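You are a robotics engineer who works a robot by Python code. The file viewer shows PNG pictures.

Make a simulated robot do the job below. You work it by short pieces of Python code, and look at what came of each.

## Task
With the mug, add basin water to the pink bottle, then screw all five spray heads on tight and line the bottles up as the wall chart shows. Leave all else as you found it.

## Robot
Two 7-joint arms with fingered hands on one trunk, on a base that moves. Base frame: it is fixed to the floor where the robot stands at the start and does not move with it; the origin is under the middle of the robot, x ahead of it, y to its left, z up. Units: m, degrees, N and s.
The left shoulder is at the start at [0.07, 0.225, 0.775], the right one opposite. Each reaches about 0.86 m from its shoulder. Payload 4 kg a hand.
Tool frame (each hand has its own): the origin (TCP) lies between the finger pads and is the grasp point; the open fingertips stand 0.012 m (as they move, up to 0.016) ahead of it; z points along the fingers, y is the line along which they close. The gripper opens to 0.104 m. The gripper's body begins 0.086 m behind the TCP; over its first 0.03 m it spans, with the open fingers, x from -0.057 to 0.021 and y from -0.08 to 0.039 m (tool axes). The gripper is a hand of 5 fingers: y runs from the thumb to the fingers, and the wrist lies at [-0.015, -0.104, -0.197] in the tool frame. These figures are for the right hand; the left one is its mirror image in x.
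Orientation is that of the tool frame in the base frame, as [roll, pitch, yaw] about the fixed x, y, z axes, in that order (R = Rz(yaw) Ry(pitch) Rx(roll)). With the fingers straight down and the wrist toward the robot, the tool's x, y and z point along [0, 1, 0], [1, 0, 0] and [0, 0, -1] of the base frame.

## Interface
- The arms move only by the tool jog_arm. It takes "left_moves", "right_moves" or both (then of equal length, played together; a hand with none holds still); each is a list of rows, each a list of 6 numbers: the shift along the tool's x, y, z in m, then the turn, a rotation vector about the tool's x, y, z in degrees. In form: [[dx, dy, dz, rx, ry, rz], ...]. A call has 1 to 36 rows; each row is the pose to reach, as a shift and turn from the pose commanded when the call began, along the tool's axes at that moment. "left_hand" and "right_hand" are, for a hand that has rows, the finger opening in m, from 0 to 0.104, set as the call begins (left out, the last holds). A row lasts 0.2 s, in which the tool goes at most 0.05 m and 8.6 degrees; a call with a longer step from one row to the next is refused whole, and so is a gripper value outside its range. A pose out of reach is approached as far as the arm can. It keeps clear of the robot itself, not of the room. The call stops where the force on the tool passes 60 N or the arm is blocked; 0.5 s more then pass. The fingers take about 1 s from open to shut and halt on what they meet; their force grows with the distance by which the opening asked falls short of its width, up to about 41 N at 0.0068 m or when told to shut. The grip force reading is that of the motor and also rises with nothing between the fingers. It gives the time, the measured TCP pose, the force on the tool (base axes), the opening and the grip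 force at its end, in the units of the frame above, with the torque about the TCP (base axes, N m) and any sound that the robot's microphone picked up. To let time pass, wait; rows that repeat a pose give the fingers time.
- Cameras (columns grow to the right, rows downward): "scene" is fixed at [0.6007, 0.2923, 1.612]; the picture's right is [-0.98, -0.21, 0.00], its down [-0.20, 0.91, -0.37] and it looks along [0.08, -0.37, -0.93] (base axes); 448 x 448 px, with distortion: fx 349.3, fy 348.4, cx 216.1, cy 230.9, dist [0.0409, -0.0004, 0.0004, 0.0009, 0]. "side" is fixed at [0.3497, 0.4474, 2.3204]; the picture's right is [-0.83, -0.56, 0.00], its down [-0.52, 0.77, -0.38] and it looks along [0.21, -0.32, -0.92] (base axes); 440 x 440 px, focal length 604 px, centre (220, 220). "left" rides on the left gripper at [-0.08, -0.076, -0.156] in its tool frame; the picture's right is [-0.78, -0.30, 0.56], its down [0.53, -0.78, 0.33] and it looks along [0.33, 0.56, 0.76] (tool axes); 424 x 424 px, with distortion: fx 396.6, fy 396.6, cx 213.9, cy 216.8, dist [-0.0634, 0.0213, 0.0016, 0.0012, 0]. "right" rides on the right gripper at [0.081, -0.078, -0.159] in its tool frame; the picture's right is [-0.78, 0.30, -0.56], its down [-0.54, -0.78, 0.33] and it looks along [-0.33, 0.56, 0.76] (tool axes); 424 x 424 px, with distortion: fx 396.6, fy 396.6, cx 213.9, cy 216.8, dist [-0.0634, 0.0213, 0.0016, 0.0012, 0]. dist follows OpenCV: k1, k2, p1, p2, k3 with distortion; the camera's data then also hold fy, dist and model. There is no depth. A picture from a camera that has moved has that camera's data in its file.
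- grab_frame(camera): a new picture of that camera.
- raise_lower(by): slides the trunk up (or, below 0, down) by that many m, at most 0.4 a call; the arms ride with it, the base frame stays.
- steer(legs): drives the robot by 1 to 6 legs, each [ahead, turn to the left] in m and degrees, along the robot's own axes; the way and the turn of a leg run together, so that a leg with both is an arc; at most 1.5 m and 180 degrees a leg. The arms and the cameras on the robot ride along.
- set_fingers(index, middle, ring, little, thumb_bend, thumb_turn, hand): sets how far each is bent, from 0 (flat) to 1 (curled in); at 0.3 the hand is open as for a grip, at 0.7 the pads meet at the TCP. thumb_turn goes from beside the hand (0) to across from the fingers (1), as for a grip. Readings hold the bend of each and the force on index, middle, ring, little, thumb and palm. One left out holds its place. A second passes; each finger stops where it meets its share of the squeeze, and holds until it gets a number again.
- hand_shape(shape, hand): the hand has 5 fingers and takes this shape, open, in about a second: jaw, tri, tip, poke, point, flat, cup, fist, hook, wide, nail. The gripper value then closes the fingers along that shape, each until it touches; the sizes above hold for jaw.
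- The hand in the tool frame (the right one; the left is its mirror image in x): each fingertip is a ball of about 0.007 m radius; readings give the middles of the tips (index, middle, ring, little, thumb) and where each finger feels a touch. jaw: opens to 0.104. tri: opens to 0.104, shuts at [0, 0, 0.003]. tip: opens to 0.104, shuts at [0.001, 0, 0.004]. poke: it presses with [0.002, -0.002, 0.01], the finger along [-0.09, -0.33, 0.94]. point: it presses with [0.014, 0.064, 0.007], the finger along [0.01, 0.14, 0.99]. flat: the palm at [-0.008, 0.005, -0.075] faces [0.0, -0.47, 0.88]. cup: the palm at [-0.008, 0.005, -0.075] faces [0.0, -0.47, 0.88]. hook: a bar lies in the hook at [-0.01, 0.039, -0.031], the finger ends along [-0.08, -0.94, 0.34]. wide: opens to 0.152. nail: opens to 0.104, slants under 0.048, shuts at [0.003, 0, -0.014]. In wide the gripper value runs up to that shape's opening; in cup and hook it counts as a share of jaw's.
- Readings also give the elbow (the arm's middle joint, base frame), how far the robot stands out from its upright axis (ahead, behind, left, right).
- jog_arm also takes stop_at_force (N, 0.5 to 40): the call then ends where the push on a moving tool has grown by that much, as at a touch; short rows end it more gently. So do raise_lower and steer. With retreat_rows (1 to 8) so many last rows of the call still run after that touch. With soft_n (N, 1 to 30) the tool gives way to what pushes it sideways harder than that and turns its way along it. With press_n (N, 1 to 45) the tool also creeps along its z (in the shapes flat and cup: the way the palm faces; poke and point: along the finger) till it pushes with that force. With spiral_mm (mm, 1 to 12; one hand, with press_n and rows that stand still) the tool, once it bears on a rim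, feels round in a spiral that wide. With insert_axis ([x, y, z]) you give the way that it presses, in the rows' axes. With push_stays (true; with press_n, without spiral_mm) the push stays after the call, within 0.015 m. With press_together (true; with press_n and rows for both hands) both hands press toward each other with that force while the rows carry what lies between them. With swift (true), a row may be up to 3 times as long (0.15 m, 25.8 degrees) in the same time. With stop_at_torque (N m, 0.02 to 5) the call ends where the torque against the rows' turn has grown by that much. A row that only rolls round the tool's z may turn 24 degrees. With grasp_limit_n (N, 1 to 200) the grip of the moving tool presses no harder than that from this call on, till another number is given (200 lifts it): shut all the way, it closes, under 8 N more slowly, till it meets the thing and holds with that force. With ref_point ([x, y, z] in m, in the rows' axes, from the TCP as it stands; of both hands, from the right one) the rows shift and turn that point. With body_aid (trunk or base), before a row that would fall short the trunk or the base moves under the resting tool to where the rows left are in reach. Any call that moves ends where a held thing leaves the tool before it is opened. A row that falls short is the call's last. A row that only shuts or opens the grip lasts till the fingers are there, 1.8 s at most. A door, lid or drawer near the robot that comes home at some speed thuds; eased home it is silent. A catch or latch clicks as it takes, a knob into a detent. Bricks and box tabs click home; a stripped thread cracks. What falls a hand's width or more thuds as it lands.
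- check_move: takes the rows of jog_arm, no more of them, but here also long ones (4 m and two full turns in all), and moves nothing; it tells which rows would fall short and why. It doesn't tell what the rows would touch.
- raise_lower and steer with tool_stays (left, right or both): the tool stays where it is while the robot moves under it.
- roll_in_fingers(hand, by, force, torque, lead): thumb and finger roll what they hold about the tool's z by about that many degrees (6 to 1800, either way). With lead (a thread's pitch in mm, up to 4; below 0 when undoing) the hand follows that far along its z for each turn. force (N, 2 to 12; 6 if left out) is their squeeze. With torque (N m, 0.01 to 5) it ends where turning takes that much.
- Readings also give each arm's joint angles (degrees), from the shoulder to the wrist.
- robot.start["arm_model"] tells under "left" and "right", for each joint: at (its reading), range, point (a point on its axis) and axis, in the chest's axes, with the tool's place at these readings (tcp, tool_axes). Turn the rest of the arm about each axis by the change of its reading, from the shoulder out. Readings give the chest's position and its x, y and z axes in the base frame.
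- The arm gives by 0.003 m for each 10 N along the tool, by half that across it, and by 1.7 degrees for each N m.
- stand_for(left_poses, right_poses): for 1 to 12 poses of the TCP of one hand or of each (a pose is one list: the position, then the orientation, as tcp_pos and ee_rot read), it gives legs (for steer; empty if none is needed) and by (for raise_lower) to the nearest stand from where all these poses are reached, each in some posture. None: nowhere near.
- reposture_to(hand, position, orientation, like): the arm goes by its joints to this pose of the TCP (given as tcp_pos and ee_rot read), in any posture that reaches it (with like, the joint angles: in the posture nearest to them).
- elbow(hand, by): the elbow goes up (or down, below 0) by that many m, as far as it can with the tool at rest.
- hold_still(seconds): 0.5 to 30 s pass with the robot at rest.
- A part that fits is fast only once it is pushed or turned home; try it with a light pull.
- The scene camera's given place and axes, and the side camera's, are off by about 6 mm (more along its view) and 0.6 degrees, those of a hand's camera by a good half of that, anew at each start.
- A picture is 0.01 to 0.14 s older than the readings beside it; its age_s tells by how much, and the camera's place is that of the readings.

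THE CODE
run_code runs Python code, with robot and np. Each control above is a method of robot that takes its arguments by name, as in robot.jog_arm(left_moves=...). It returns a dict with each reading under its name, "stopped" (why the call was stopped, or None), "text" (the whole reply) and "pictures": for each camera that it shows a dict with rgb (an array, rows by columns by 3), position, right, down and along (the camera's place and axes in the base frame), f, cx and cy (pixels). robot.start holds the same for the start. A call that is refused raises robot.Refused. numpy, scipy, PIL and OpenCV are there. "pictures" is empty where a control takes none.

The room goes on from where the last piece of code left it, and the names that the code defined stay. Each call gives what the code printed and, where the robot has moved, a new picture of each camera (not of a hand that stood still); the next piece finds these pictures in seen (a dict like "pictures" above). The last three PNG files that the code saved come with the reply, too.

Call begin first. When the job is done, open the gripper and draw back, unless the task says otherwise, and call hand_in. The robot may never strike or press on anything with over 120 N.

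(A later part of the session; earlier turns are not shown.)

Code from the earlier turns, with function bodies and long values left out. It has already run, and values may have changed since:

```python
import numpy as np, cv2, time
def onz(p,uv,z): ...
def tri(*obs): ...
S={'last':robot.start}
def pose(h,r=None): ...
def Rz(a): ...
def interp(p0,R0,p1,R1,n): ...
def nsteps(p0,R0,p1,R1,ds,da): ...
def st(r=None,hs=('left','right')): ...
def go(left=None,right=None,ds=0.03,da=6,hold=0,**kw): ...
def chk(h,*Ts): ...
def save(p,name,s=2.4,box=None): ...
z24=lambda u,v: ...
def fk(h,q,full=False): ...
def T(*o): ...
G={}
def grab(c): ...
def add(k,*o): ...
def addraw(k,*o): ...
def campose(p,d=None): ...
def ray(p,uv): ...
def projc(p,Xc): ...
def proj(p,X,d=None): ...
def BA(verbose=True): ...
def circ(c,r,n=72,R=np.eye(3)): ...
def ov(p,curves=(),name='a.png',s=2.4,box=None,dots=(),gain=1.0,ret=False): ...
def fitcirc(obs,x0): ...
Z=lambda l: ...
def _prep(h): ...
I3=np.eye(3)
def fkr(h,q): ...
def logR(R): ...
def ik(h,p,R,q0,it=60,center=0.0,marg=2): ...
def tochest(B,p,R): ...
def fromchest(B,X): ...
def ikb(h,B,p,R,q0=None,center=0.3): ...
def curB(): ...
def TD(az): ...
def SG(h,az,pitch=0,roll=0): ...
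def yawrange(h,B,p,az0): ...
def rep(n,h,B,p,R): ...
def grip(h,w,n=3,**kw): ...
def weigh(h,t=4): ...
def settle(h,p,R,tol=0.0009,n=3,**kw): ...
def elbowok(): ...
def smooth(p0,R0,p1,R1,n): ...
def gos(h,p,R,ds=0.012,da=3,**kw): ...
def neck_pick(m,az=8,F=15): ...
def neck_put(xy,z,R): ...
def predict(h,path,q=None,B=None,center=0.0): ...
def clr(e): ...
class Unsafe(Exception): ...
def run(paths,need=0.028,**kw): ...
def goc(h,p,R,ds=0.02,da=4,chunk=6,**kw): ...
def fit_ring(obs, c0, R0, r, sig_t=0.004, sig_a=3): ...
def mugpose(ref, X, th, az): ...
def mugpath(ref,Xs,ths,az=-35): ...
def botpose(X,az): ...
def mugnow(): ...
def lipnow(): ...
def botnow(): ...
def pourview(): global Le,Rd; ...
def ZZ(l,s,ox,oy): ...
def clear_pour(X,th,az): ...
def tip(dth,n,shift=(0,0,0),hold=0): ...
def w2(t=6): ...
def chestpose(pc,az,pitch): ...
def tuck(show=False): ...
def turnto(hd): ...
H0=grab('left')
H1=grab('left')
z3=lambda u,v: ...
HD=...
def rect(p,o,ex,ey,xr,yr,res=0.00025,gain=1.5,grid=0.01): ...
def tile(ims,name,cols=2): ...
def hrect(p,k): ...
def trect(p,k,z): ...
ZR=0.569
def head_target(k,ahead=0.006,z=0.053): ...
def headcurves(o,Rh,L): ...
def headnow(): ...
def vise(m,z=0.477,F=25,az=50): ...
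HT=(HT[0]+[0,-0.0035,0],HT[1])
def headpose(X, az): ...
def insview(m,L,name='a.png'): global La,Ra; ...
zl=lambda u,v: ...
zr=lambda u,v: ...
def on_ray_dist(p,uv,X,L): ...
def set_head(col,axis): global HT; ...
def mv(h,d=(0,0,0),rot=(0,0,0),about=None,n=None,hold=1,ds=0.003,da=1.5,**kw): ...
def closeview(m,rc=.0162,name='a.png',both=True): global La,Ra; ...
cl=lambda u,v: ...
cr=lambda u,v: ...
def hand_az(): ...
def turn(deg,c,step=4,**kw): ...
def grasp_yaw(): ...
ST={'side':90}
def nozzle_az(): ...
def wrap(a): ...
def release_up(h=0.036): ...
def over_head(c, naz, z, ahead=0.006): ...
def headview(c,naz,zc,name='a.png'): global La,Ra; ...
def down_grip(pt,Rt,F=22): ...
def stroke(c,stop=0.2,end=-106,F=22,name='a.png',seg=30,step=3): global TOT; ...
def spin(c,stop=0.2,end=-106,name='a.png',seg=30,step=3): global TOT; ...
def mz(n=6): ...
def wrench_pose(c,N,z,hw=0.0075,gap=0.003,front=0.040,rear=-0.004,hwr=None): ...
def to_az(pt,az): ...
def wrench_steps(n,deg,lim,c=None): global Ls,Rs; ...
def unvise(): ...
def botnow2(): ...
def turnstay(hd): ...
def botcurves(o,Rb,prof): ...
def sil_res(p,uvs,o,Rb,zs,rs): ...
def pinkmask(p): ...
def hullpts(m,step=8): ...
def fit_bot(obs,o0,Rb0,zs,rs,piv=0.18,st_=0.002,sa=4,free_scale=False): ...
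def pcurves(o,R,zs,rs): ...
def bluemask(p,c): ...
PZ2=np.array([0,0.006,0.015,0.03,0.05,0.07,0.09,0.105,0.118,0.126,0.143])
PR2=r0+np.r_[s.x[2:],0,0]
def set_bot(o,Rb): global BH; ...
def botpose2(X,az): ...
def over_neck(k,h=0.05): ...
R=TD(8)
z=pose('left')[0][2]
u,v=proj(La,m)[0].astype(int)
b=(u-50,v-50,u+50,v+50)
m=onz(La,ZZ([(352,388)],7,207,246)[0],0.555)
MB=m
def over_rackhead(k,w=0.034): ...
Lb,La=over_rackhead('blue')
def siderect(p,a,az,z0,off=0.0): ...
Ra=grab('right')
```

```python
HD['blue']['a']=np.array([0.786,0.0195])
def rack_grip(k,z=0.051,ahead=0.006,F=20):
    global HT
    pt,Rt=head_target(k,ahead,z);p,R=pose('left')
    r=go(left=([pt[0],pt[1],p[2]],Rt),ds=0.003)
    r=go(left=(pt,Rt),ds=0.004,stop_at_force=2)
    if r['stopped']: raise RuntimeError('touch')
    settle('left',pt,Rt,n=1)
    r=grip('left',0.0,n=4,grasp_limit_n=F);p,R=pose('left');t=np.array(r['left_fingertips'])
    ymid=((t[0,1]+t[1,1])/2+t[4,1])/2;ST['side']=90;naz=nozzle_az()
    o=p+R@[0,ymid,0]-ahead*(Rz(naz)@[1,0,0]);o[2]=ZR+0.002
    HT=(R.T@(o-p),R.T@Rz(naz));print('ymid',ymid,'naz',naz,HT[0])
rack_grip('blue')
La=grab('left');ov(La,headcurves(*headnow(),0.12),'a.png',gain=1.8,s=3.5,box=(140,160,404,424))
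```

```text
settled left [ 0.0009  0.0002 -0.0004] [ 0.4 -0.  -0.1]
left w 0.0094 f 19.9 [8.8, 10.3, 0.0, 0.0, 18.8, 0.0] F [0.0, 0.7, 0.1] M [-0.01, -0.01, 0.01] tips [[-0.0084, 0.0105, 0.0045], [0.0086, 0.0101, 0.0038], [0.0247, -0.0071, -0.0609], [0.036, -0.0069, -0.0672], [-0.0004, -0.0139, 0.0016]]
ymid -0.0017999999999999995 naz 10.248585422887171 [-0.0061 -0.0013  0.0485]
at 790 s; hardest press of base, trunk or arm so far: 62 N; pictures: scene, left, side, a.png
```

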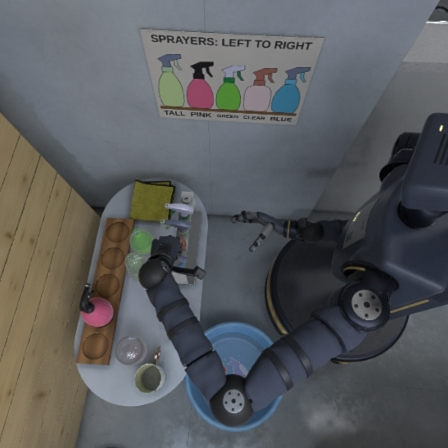

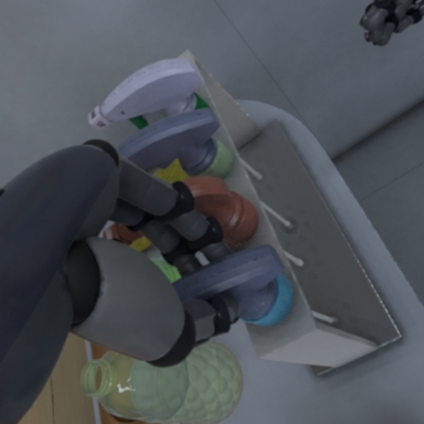

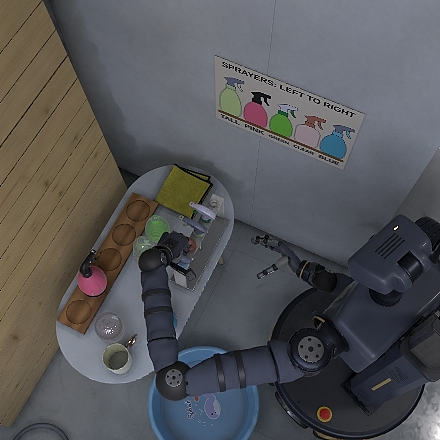

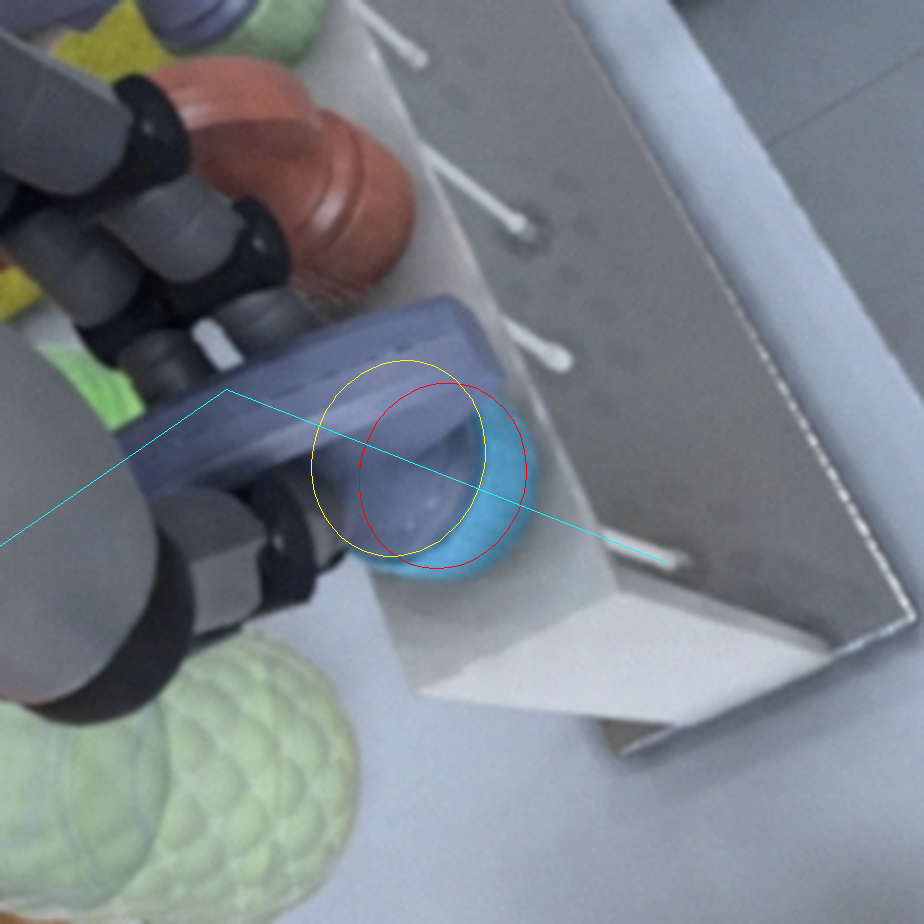

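```python
def rack_lift(k):
    r=mv('left',[0,0,0.02],ds=0.003,stop_at_force=2.5)
    if r['stopped']: raise RuntimeError('snag')
    r=mv('left',[0,0,HD[k]['L']+0.012],ds=0.006,stop_at_force=2.5)
    if r['stopped']: raise RuntimeError('snag')
    weigh('left',1);st(hs=['left']);print(S['last']['left_fingertips'])
rack_lift('blue')
La=grab('left');ov(La,headcurves(*headnow(),0.12),'a.png',gain=1.8,s=3.5,box=(140,160,404,424))
```

```text
left mean F [0.26, -0.06, -0.21] M [0.01, -0.01, 0.02] ff [10.0, 9.4, 0.0, 0.1, 19.6, 0.1]
left p [0.7921 0.0203 0.7718] rot [-179.6, -0.1, 8.9] F [-0.6, -0.3, 0.2] M [0.01, -0.01, 0.02] w 0.0092 ff [10.0, 9.4, 0.0, 0.1, 19.6, 0.1] q [106.4, 60.5, -86.1, 89.8, 118.9, -77.7, -34.0] elb [0.5745, 0.325, 0.8721]
t 798.7 base [0.2089, -0.1016, -15.4] chest [0.2082, -0.0988, 0.8193]
[[-0.0094, 0.0102, 0.0033], [0.0092, 0.0088, 0.0038], [0.0245, -0.0047, -0.0646], [0.0363, -0.0053, -0.0704], [-0.0007, -0.0149, 0.0012]]
at 799 s; hardest press of base, trunk or arm so far: 62 N; pictures: scene, left, side, a.png
```

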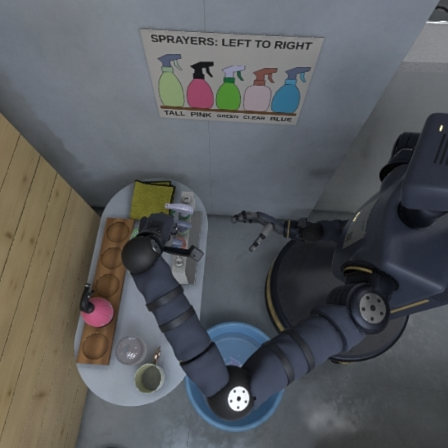

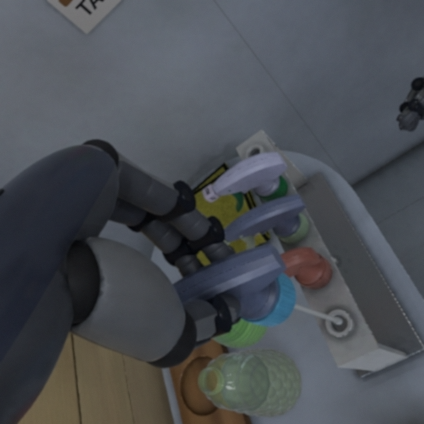

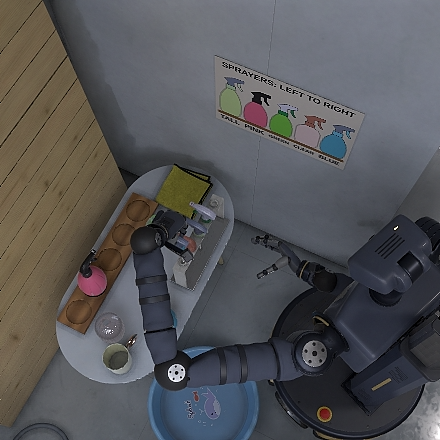

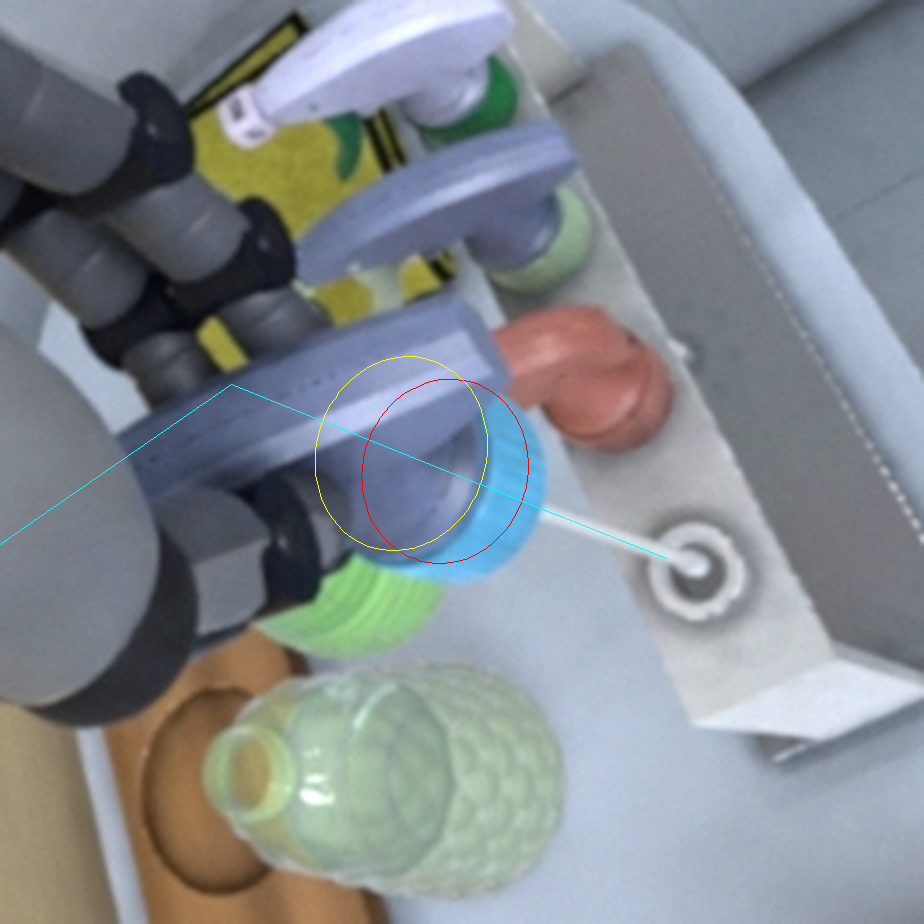

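```python
r=mv('left',[0,0,0.025],ds=0.006,stop_at_force=2.5)
La=grab('left');ov(La,headcurves(*headnow(),0.12),'a.png',gain=1.8,s=3.5,box=(140,160,404,424))
```

```text
at 800 s; hardest press of base, trunk or arm so far: 62 N; pictures: scene, left, side, a.png
```

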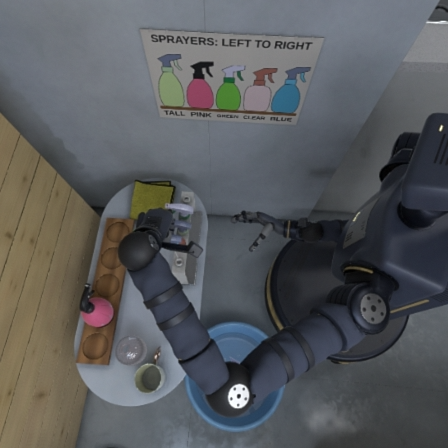

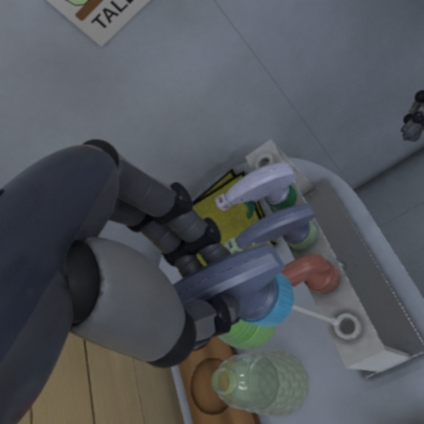

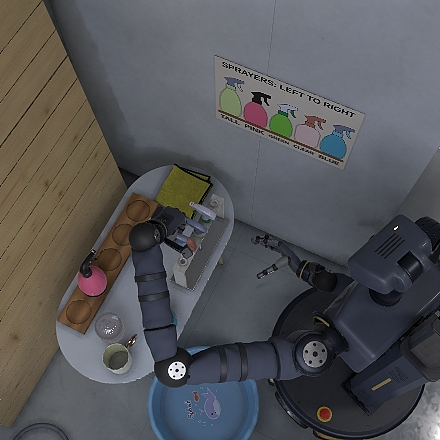

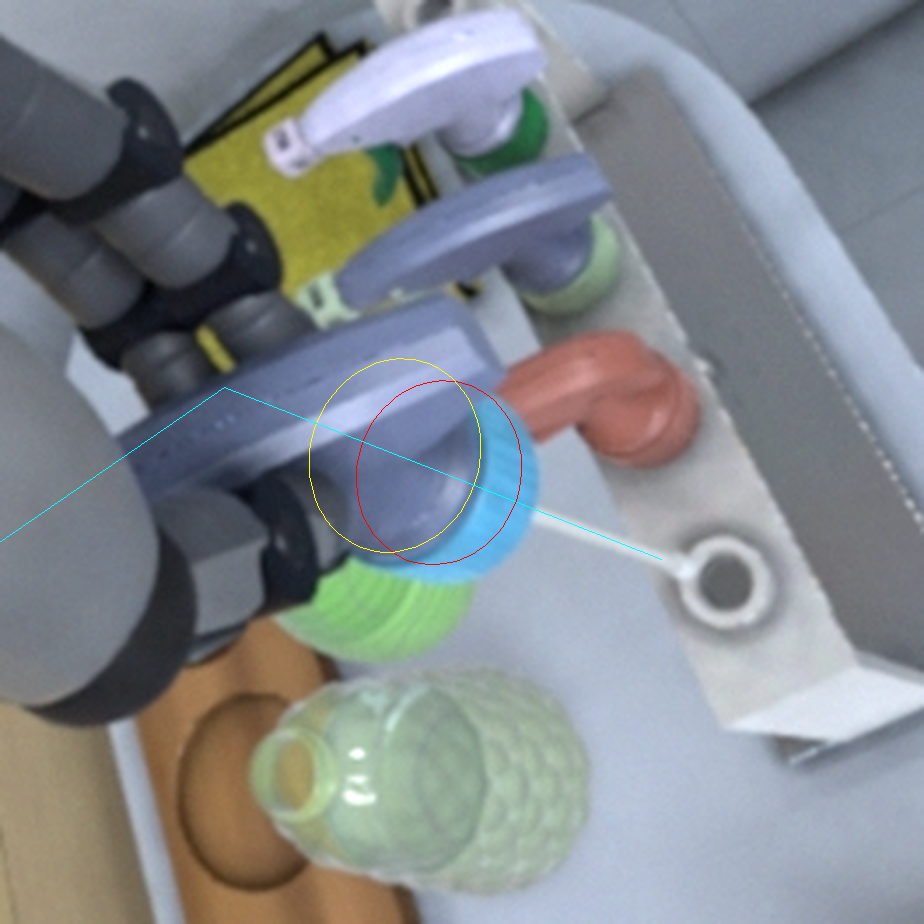

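```python
def to_work(m,z=0.80):
    p,R=pose('left');gos('left',[p[0],p[1],max(p[2],z)],R,ds=0.015)
    to_az(np.array([m[0],m[1],max(p[2],z)]),10)
    turnstay(15)
def previse(m,z=0.477,az=50):
    RV=SG('right',az,12);zh=Rz(az)@[1,0,0];PV=np.array([m[0],m[1],z])+0.003*zh
    goc('right',PV-0.085*zh-0.006*RV[:,1]+[0,0,0.008],RV,chunk=4);st()
to_work(MB)
previse(MB)
Ra=grab('right');ov(Ra,pcurves(np.r_[MB[:2],0.412],I3,PZ2,PR2),'a.png',gain=1.5,s=2.4)
```

```text
settled left [-0.0004 -0.     -0.0004] [-0.3  0.4  0.1]
base [0.2093, -0.096, 15.7] clr 0.13 0.137
left p [0.7512 0.1867 0.7991] rot [-179.5, -0.2, 100.4] F [-0.1, -0.2, 0.0] M [-0.02, 0.03, -0.01] w 0.0092 ff [9.1, 9.1, 0.0, 0.0, 18.0, 0.1] q [112.8, 36.0, -90.2, 93.0, 80.1, -79.9, 53.3] elb [0.4162, 0.3753, 0.926]
right p [0.694  0.1249 0.485 ] rot [179.6, -78.1, 50.4] F [1.0, -0.5, 0.2] M [0.01, -0.02, -0.01] w 0.1032 ff [0.1, 0.1, 0.0, 0.0, 0.1, 0.0] q [10.3, -1.2, -57.4, 89.8, -67.9, -62.9, 160.5] elb [0.3958, -0.2553, 0.494]
t 813.9 base [0.2093, -0.096, 15.7] chest [0.2086, -0.0994, 0.8188]
at 814 s; hardest press of base, trunk or arm so far: 62 N; pictures: scene, right, left, side, a.png
```

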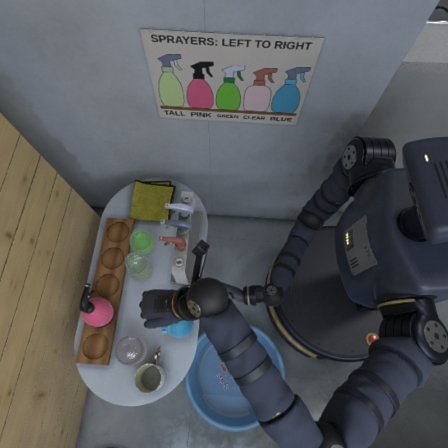

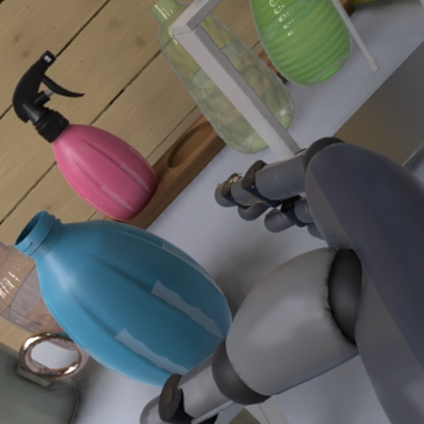

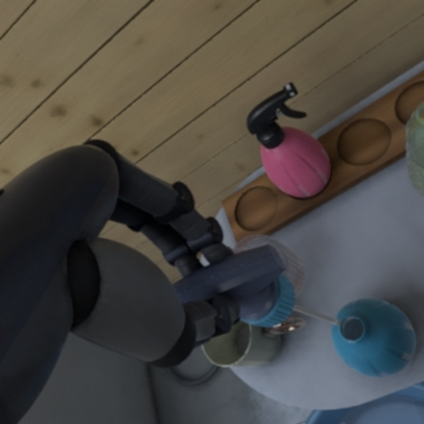

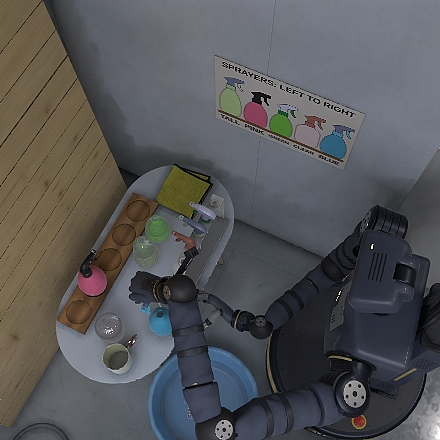

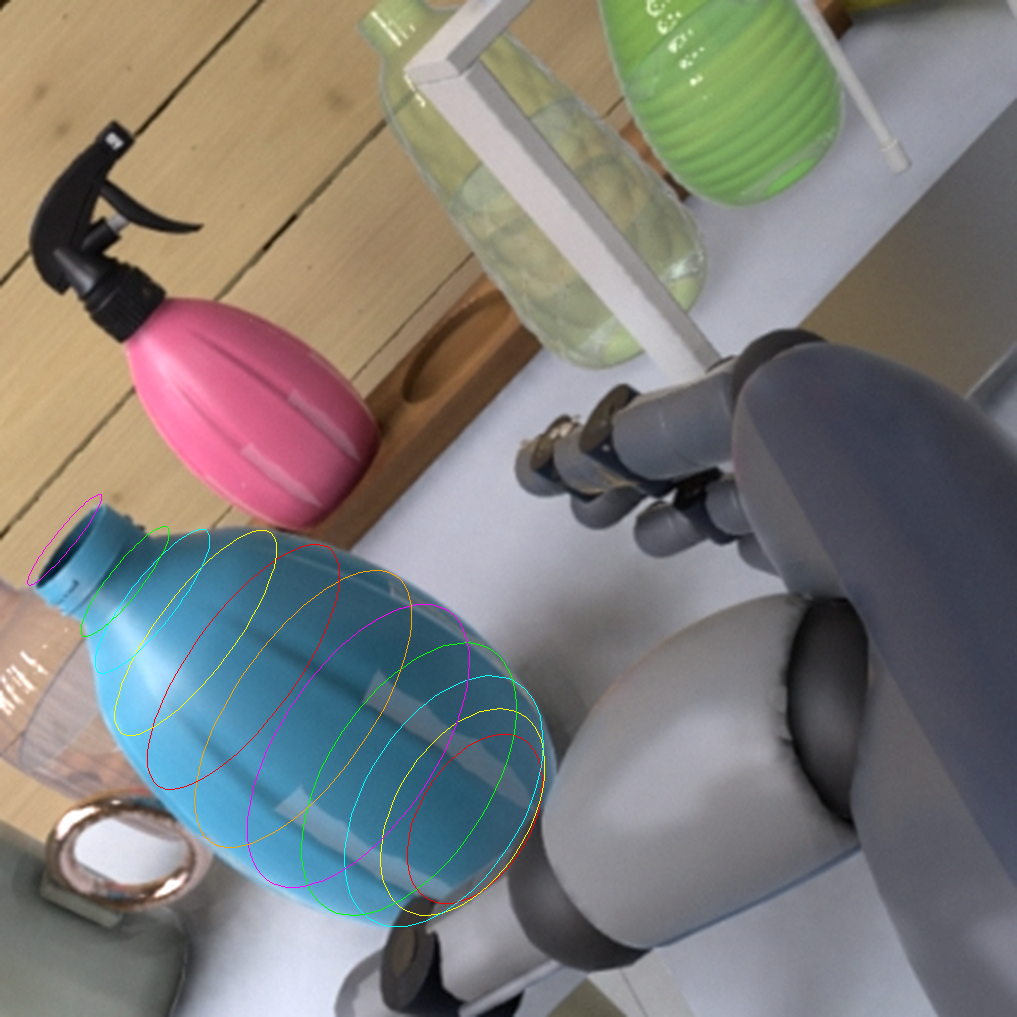

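```python
vise(MB)
L=0.122
gos('left',*headpose(MB+[0,0,L+0.018],25),ds=0.01,stop_at_force=2)
insview(MB,L);st(hs=['left'])
```

```text
right w 0.0907 f 24.6 [8.5, 7.8, 3.9, 0.1, 20.7, 0.0] F [0.2, 0.2, 0.5] M [-0.1, -0.11, -0.02] tips [[0.0063, 0.0481, 0.006], [-0.0115, 0.0493, 0.0043], [-0.0276, 0.0482, 0.0013], [-0.0421, 0.05, -0.016], [-0.0001, -0.0472, 0.0045]]
right p [0.7526 0.1845 0.4766] rot [179.6, -77.7, 50.4] F [0.2, 0.2, 0.5] M [-0.1, -0.11, -0.02] w 0.0907 ff [8.5, 7.8, 3.9, 0.1, 20.7, 0.0] q [30.5, -5.9, -69.2, 68.9, -54.6, -67.9, 172.5] elb [0.4898, -0.2006, 0.542]
t 820.2 base [0.2093, -0.096, 15.7] chest [0.2086, -0.0993, 0.8188]
left p [0.7514 0.1889 0.744 ] rot [-179.5, 0.2, 114.9] F [-0.2, -0.2, -0.6] M [0.0, -0.02, 0.0] w 0.0091 ff [8.9, 8.9, 0.1, 0.1, 18.0, 0.0] q [109.2, 34.7, -94.1, 97.2, 71.8, -83.3, 72.6] elb [0.4262, 0.3747, 0.9106]
t 823.1 base [0.2093, -0.096, 15.7] chest [0.2087, -0.0994, 0.8188]
at 823 s; hardest press of base, trunk or arm so far: 62 N; pictures: scene, right, left, side, a.png
```

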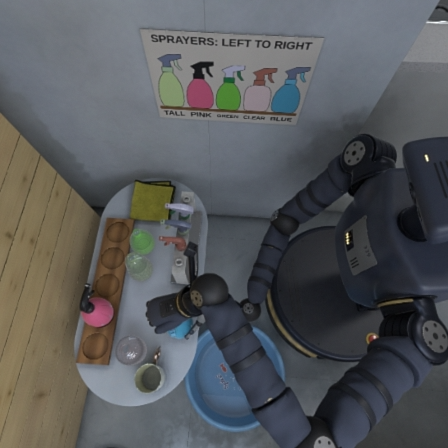

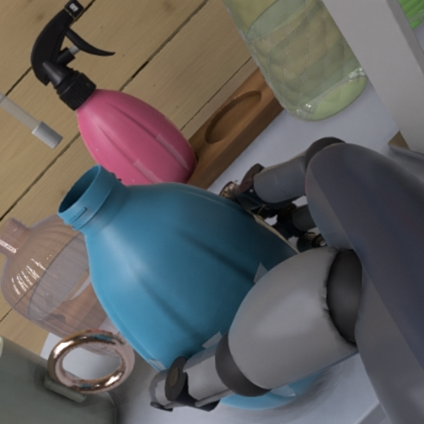

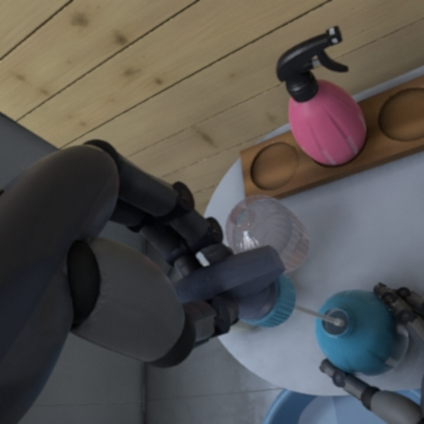

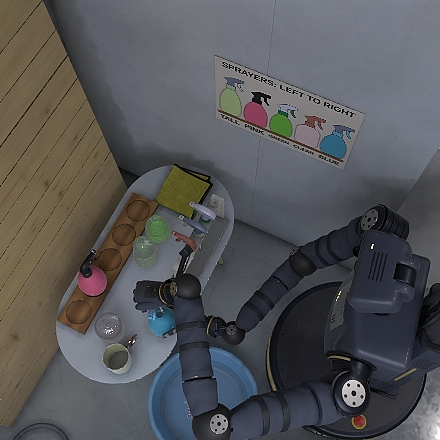

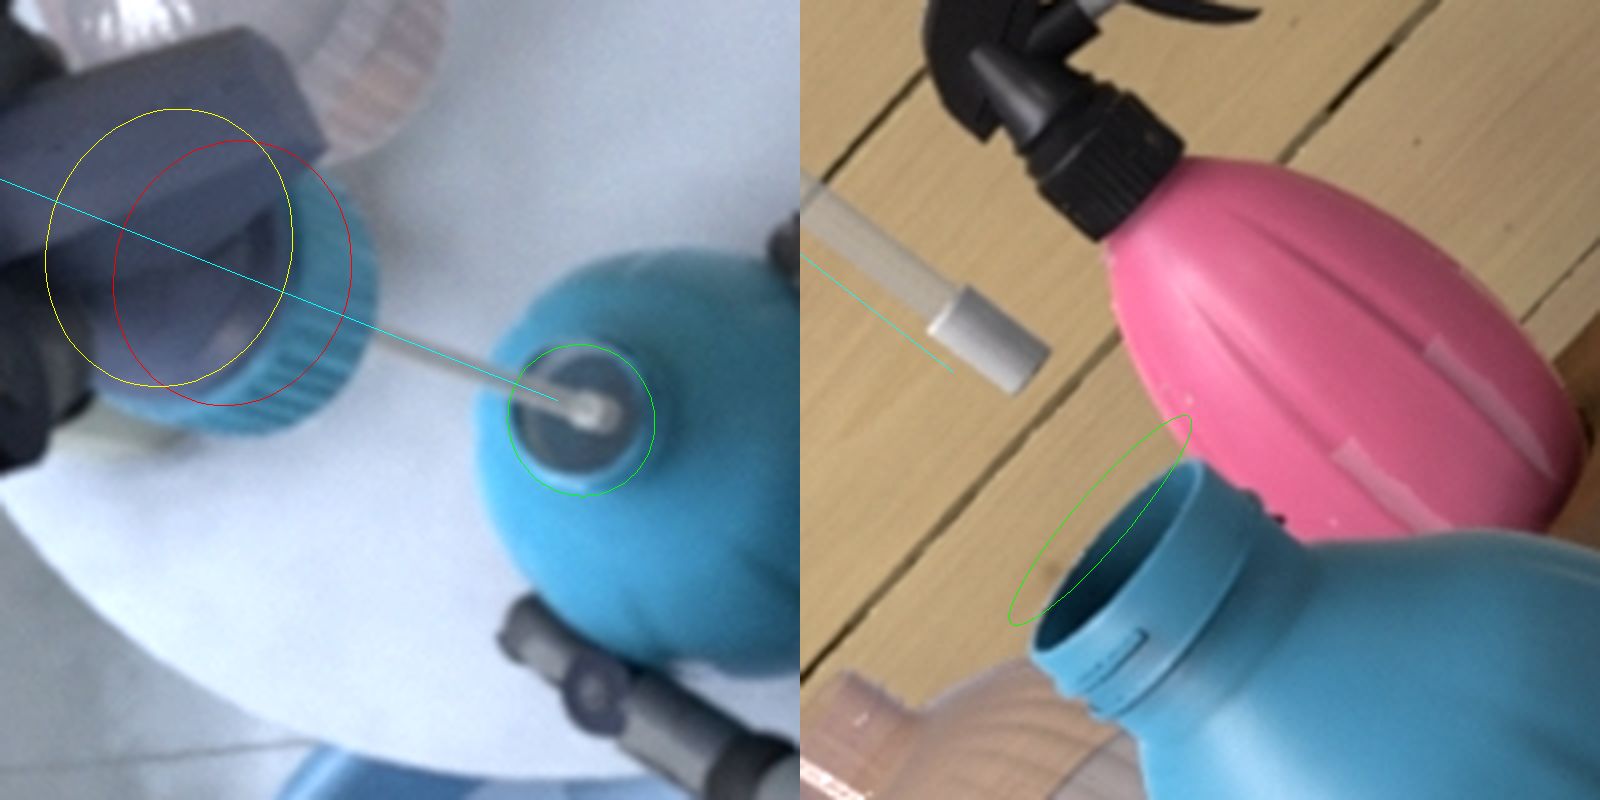

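```python
tipX,e1=tri((La,zl(597,412)),(Ra,zr(1032,373)));mX,e2=tri((La,zl(581,416)),(Ra,zr(1116,560)))
print(tipX,e1,mX,e2,headnow()[0])
col=on_ray_dist(La,zl(253,297),tipX,0.122);print(col,(col-tipX)/0.122)
```

```text
[0.7512 0.1766 0.5687] [0.0, 0.0] [0.7526 0.1856 0.5507] [0.0008, 0.0008] [0.7525 0.1825 0.6955]
[0.7501 0.1816 0.6906] [-0.0089  0.041   0.9991]
at 823 s; hardest press of base, trunk or arm so far: 62 N; pictures: none, as the robot has not moved
```

```python
axis=(col-tipX)/np.linalg.norm(col-tipX);set_head(col,axis);MB=mX.copy()
pt,Rt=headpose(MB+[0,0,L+0.008],25);gos('left',pt,Rt,ds=0.004,stop_at_force=2);settle('left',pt,Rt,n=1)
insview(MB,L)
```

```text
settled left [ 0.0023 -0.0005 -0.0008] [-0.1  0.  -0.1]
at 825 s; hardest press of base, trunk or arm so far: 62 N; pictures: scene, left, side, a.png
```

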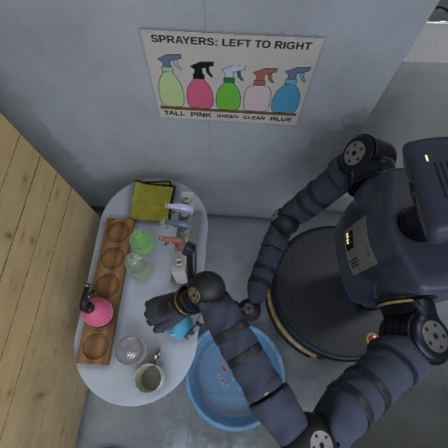

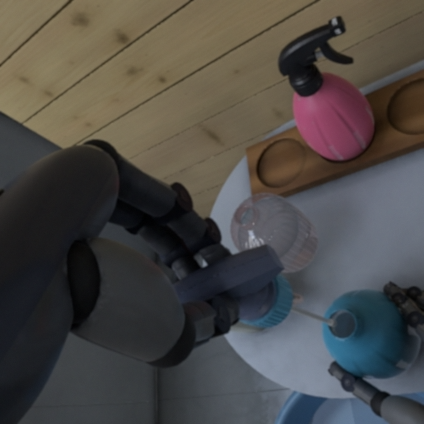

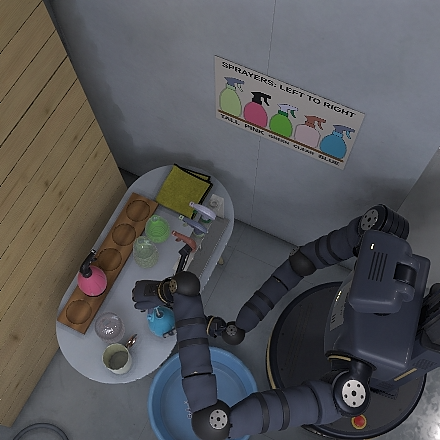

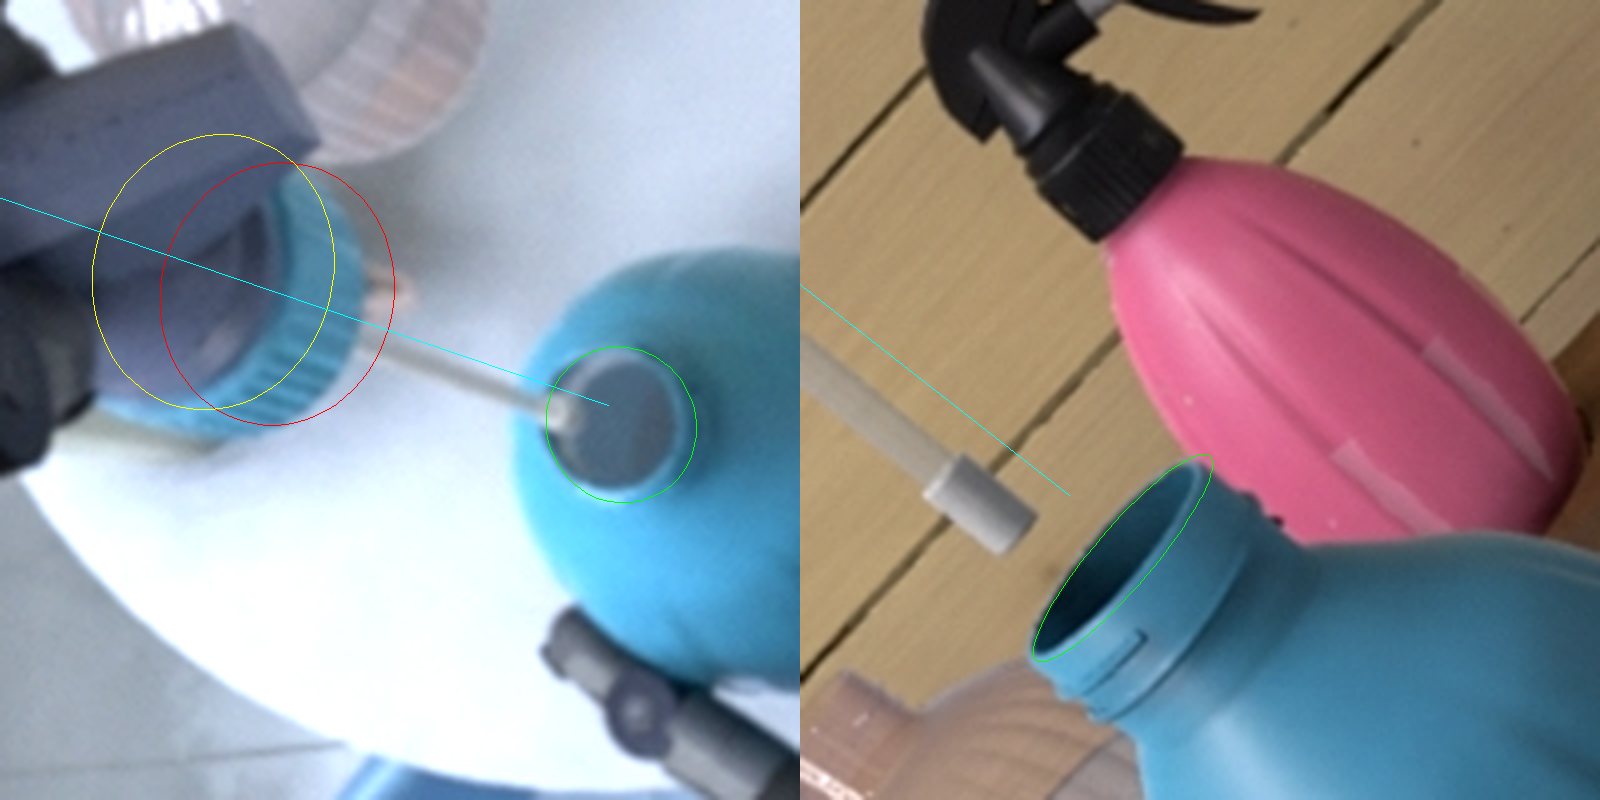

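```python
tipX,e1=tri((La,zl(559,415)),(Ra,zr(1019,534)));mX,e2=tri((La,zl(618,421)),(Ra,zr(1116,560)))
print(tipX,e1,mX,e2,headnow()[0]);print(S['last']['left_fingertips'],S['last']['left_finger forces'])
col=on_ray_dist(La,zl(240,297),tipX,0.122);print(col,(col-tipX)/0.122)
d=mX-tipX;r=mv('left',[d[0],d[1],0],ds=0.002,hold=2)
insview(MB,L)
```

```text
[0.7537 0.192  0.5593] [0.0011, 0.0011] [0.7531 0.1862 0.5506] [0.0003, 0.0003] [0.7549 0.1851 0.6799]
[[-0.0078, 0.0109, 0.0042], [0.0101, 0.0085, 0.0041], [0.0245, -0.0047, -0.0646], [0.0363, -0.0053, -0.0704], [0.0002, -0.0157, 0.0023]] [10.1, 8.6, 0.1, 0.0, 18.8, 0.0]
[0.7543 0.1889 0.6812] [ 0.0045 -0.0254  0.9997]
at 826 s; hardest press of base, trunk or arm so far: 62 N; pictures: scene, left, side, a.png
```

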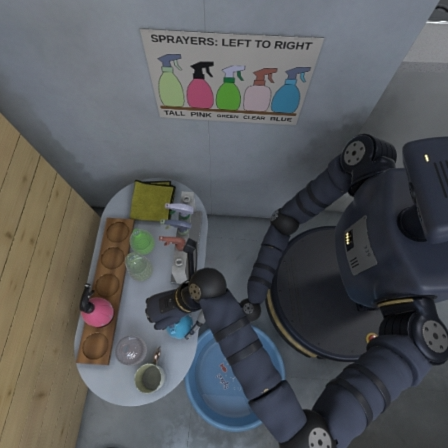

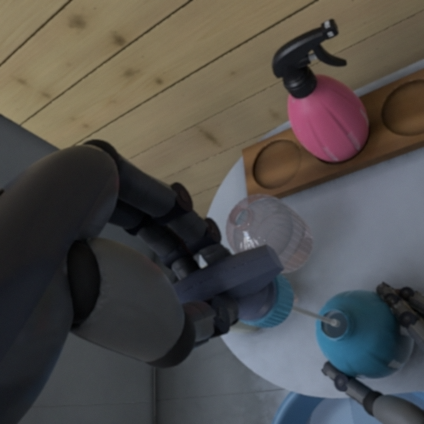

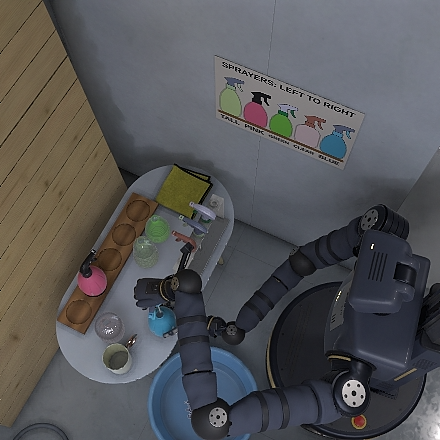

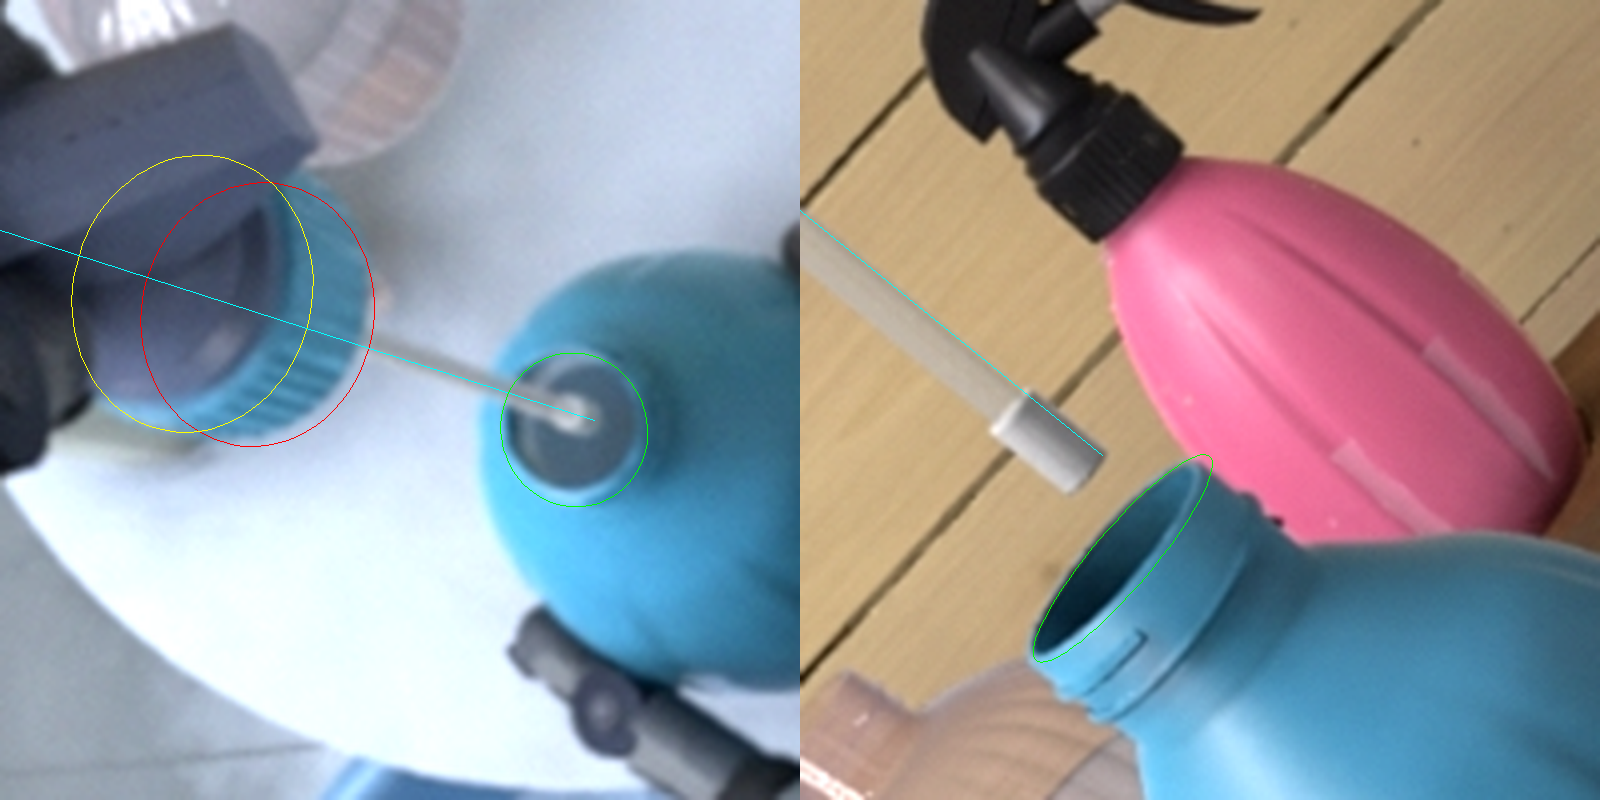

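```python
r=mv('left',[0,0.0015,-0.025],ds=0.003,stop_at_force=1.5)
if not r['stopped']: r=mv('left',[0,0.0005,-0.088],ds=0.005,stop_at_force=1.5)
if not r['stopped']: r=mv('left',[0,0,0],[0,0,100-hand_az()],about=[MB[0],MB[1],0],da=4,hold=2)
st(hs=['left']);print(headnow()[0]-MB)
closeview(MB)
```

```text
left p [0.7508 0.1897 0.6212] rot [179.7, -2.2, -169.6] F [-0.4, 0.5, -0.4] M [0.01, 0.0, -0.01] w 0.0086 ff [8.8, 10.0, 0.1, 0.0, 18.9, 0.0] q [100.4, 10.8, -108.4, 69.4, 82.9, -108.5, 137.9] elb [0.5151, 0.2631, 0.8748]
t 837.0 base [0.2093, -0.096, 15.7] chest [0.2084, -0.1001, 0.8213]
[0.0025 0.0014 0.0168]
at 837 s; hardest press of base, trunk or arm so far: 62 N; pictures: scene, left, side, a.png
```

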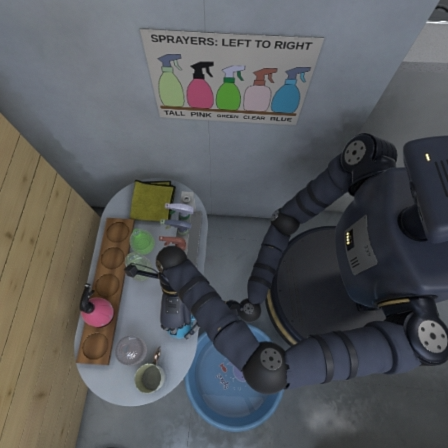

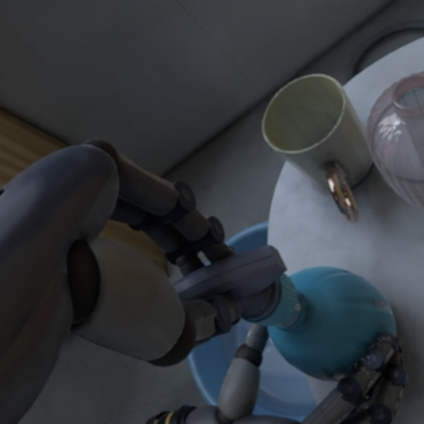

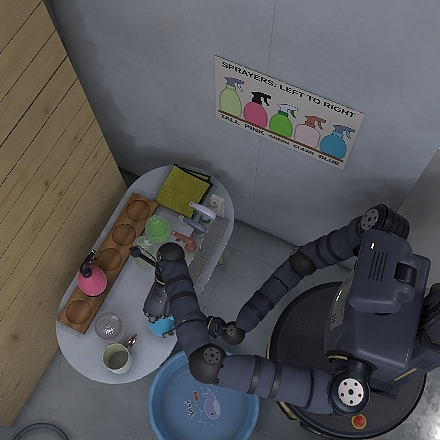

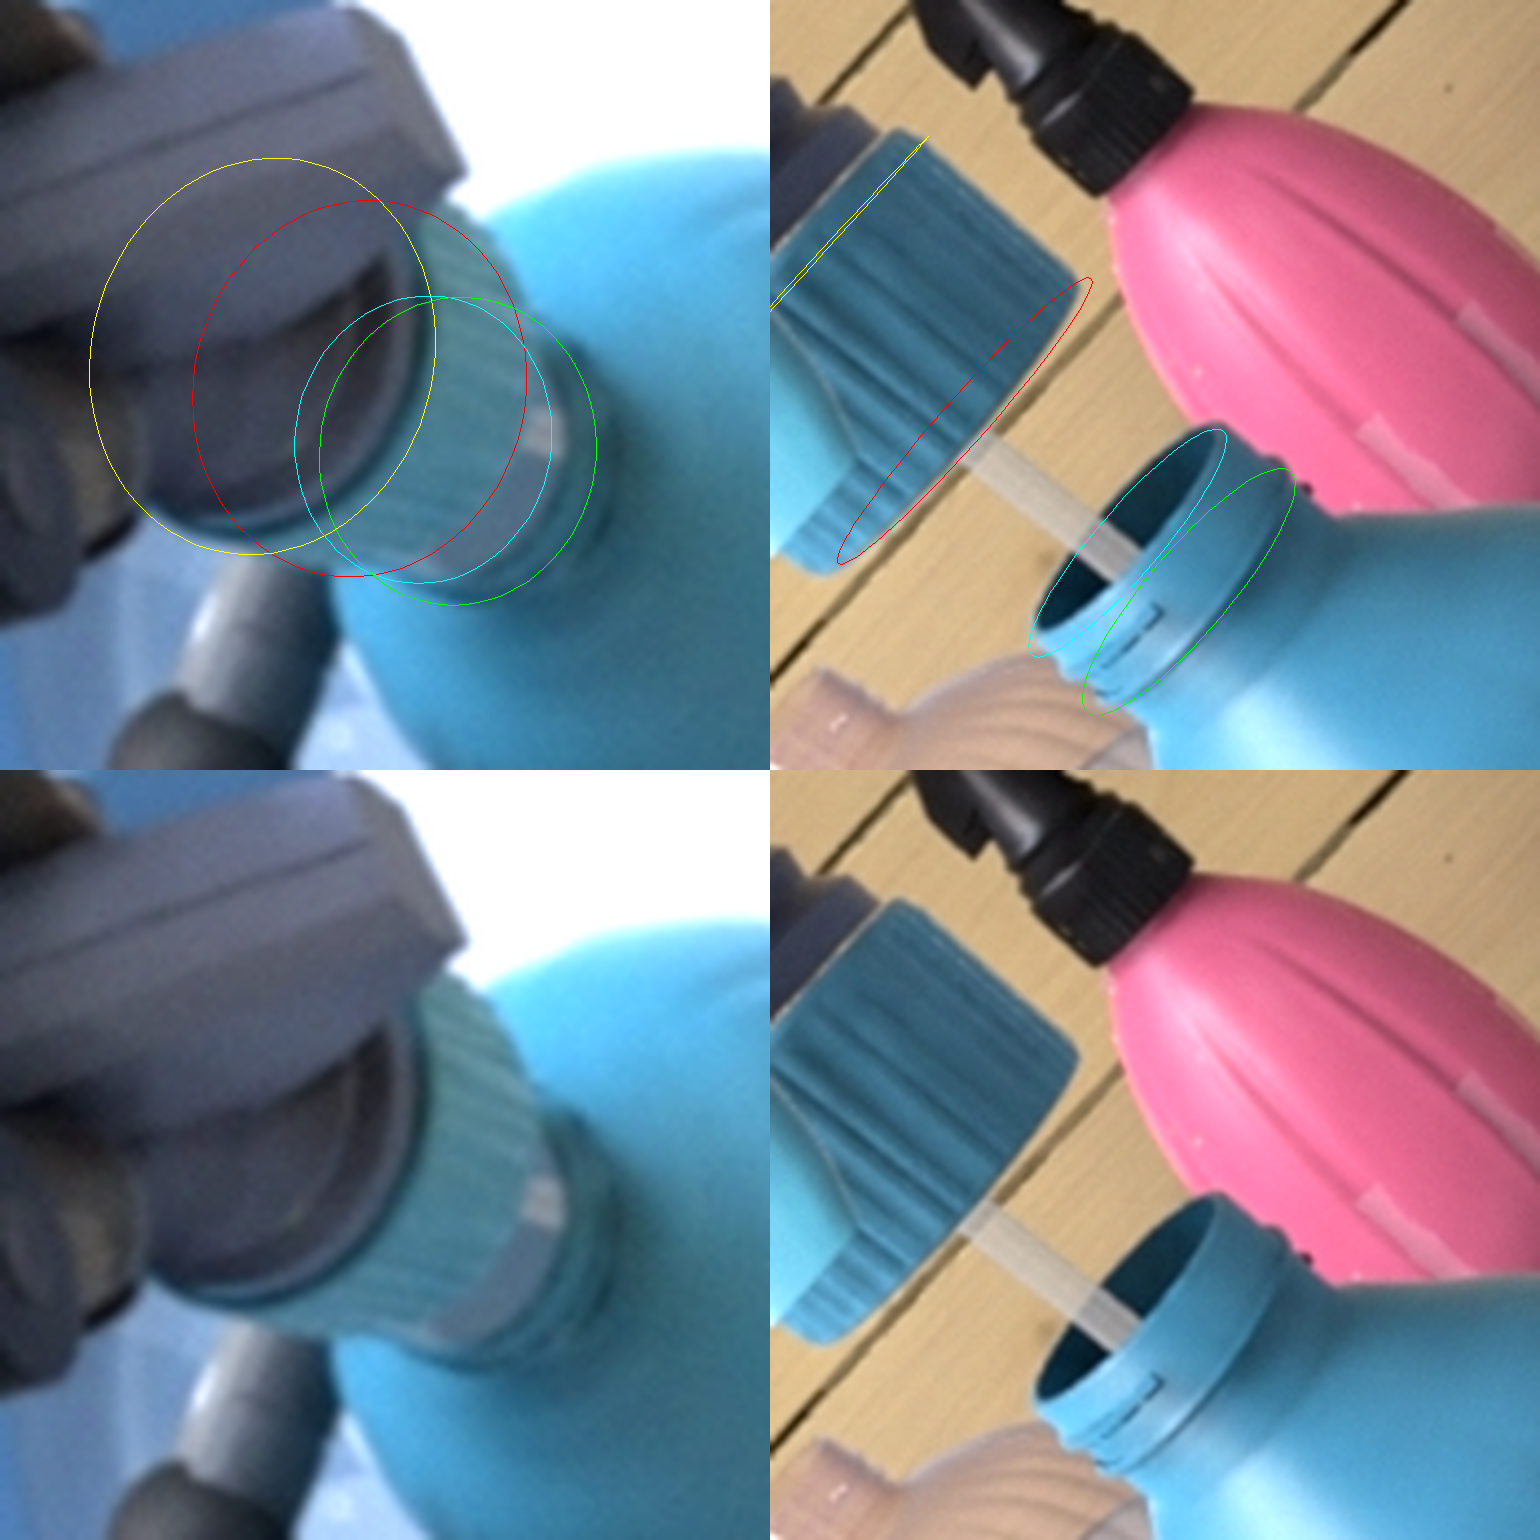

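```python
cl=lambda u,v:ZZ([(u,v)],7,220,245)[0]
cr=lambda u,v:ZZ([(u-770,v)],4.4,0,65)[0]
colX,e1=tri((La,cl(366,386)),(Ra,cr(952,429)));mX2,e2=tri((La,cl(447,447)),(Ra,cr(1128,527)))
print(colX,e1,mX2,e2,mX2-colX,headnow())
```

```text
[0.7556 0.1877 0.5672] [0.001, 0.001] [0.7548 0.1846 0.5507] [0.0007, 0.0007] [-0.0009 -0.003  -0.0164] (array([0.7552, 0.1869, 0.5675]), array([[-0.9791,  0.2034,  0.0018],
       [-0.2034, -0.9791, -0.0045],
       [ 0.0009, -0.0048,  1.    ]]))
at 837 s; hardest press of base, trunk or arm so far: 62 N; pictures: none, as the robot has not moved
```

```python
d=mX2-colX;MB=mX2.copy()
r=mv('left',[d[0],d[1],-0.011],ds=0.002,hold=2,stop_at_force=2)
closeview(MB);st(hs=['left'])
```

```text
left p [0.7507 0.1861 0.6114] rot [179.7, -2.2, -169.7] F [-1.1, -0.1, -0.9] M [0.01, 0.0, -0.02] w 0.0089 ff [9.8, 10.1, 0.0, 0.0, 20.0, 0.1] q [100.1, 10.2, -109.7, 69.5, 83.5, -107.2, 138.8] elb [0.5198, 0.2663, 0.872]
t 838.8 base [0.2093, -0.096, 15.7] chest [0.2084, -0.1001, 0.821]
at 839 s; hardest press of base, trunk or arm so far: 62 N; pictures: scene, left, side, a.png
```

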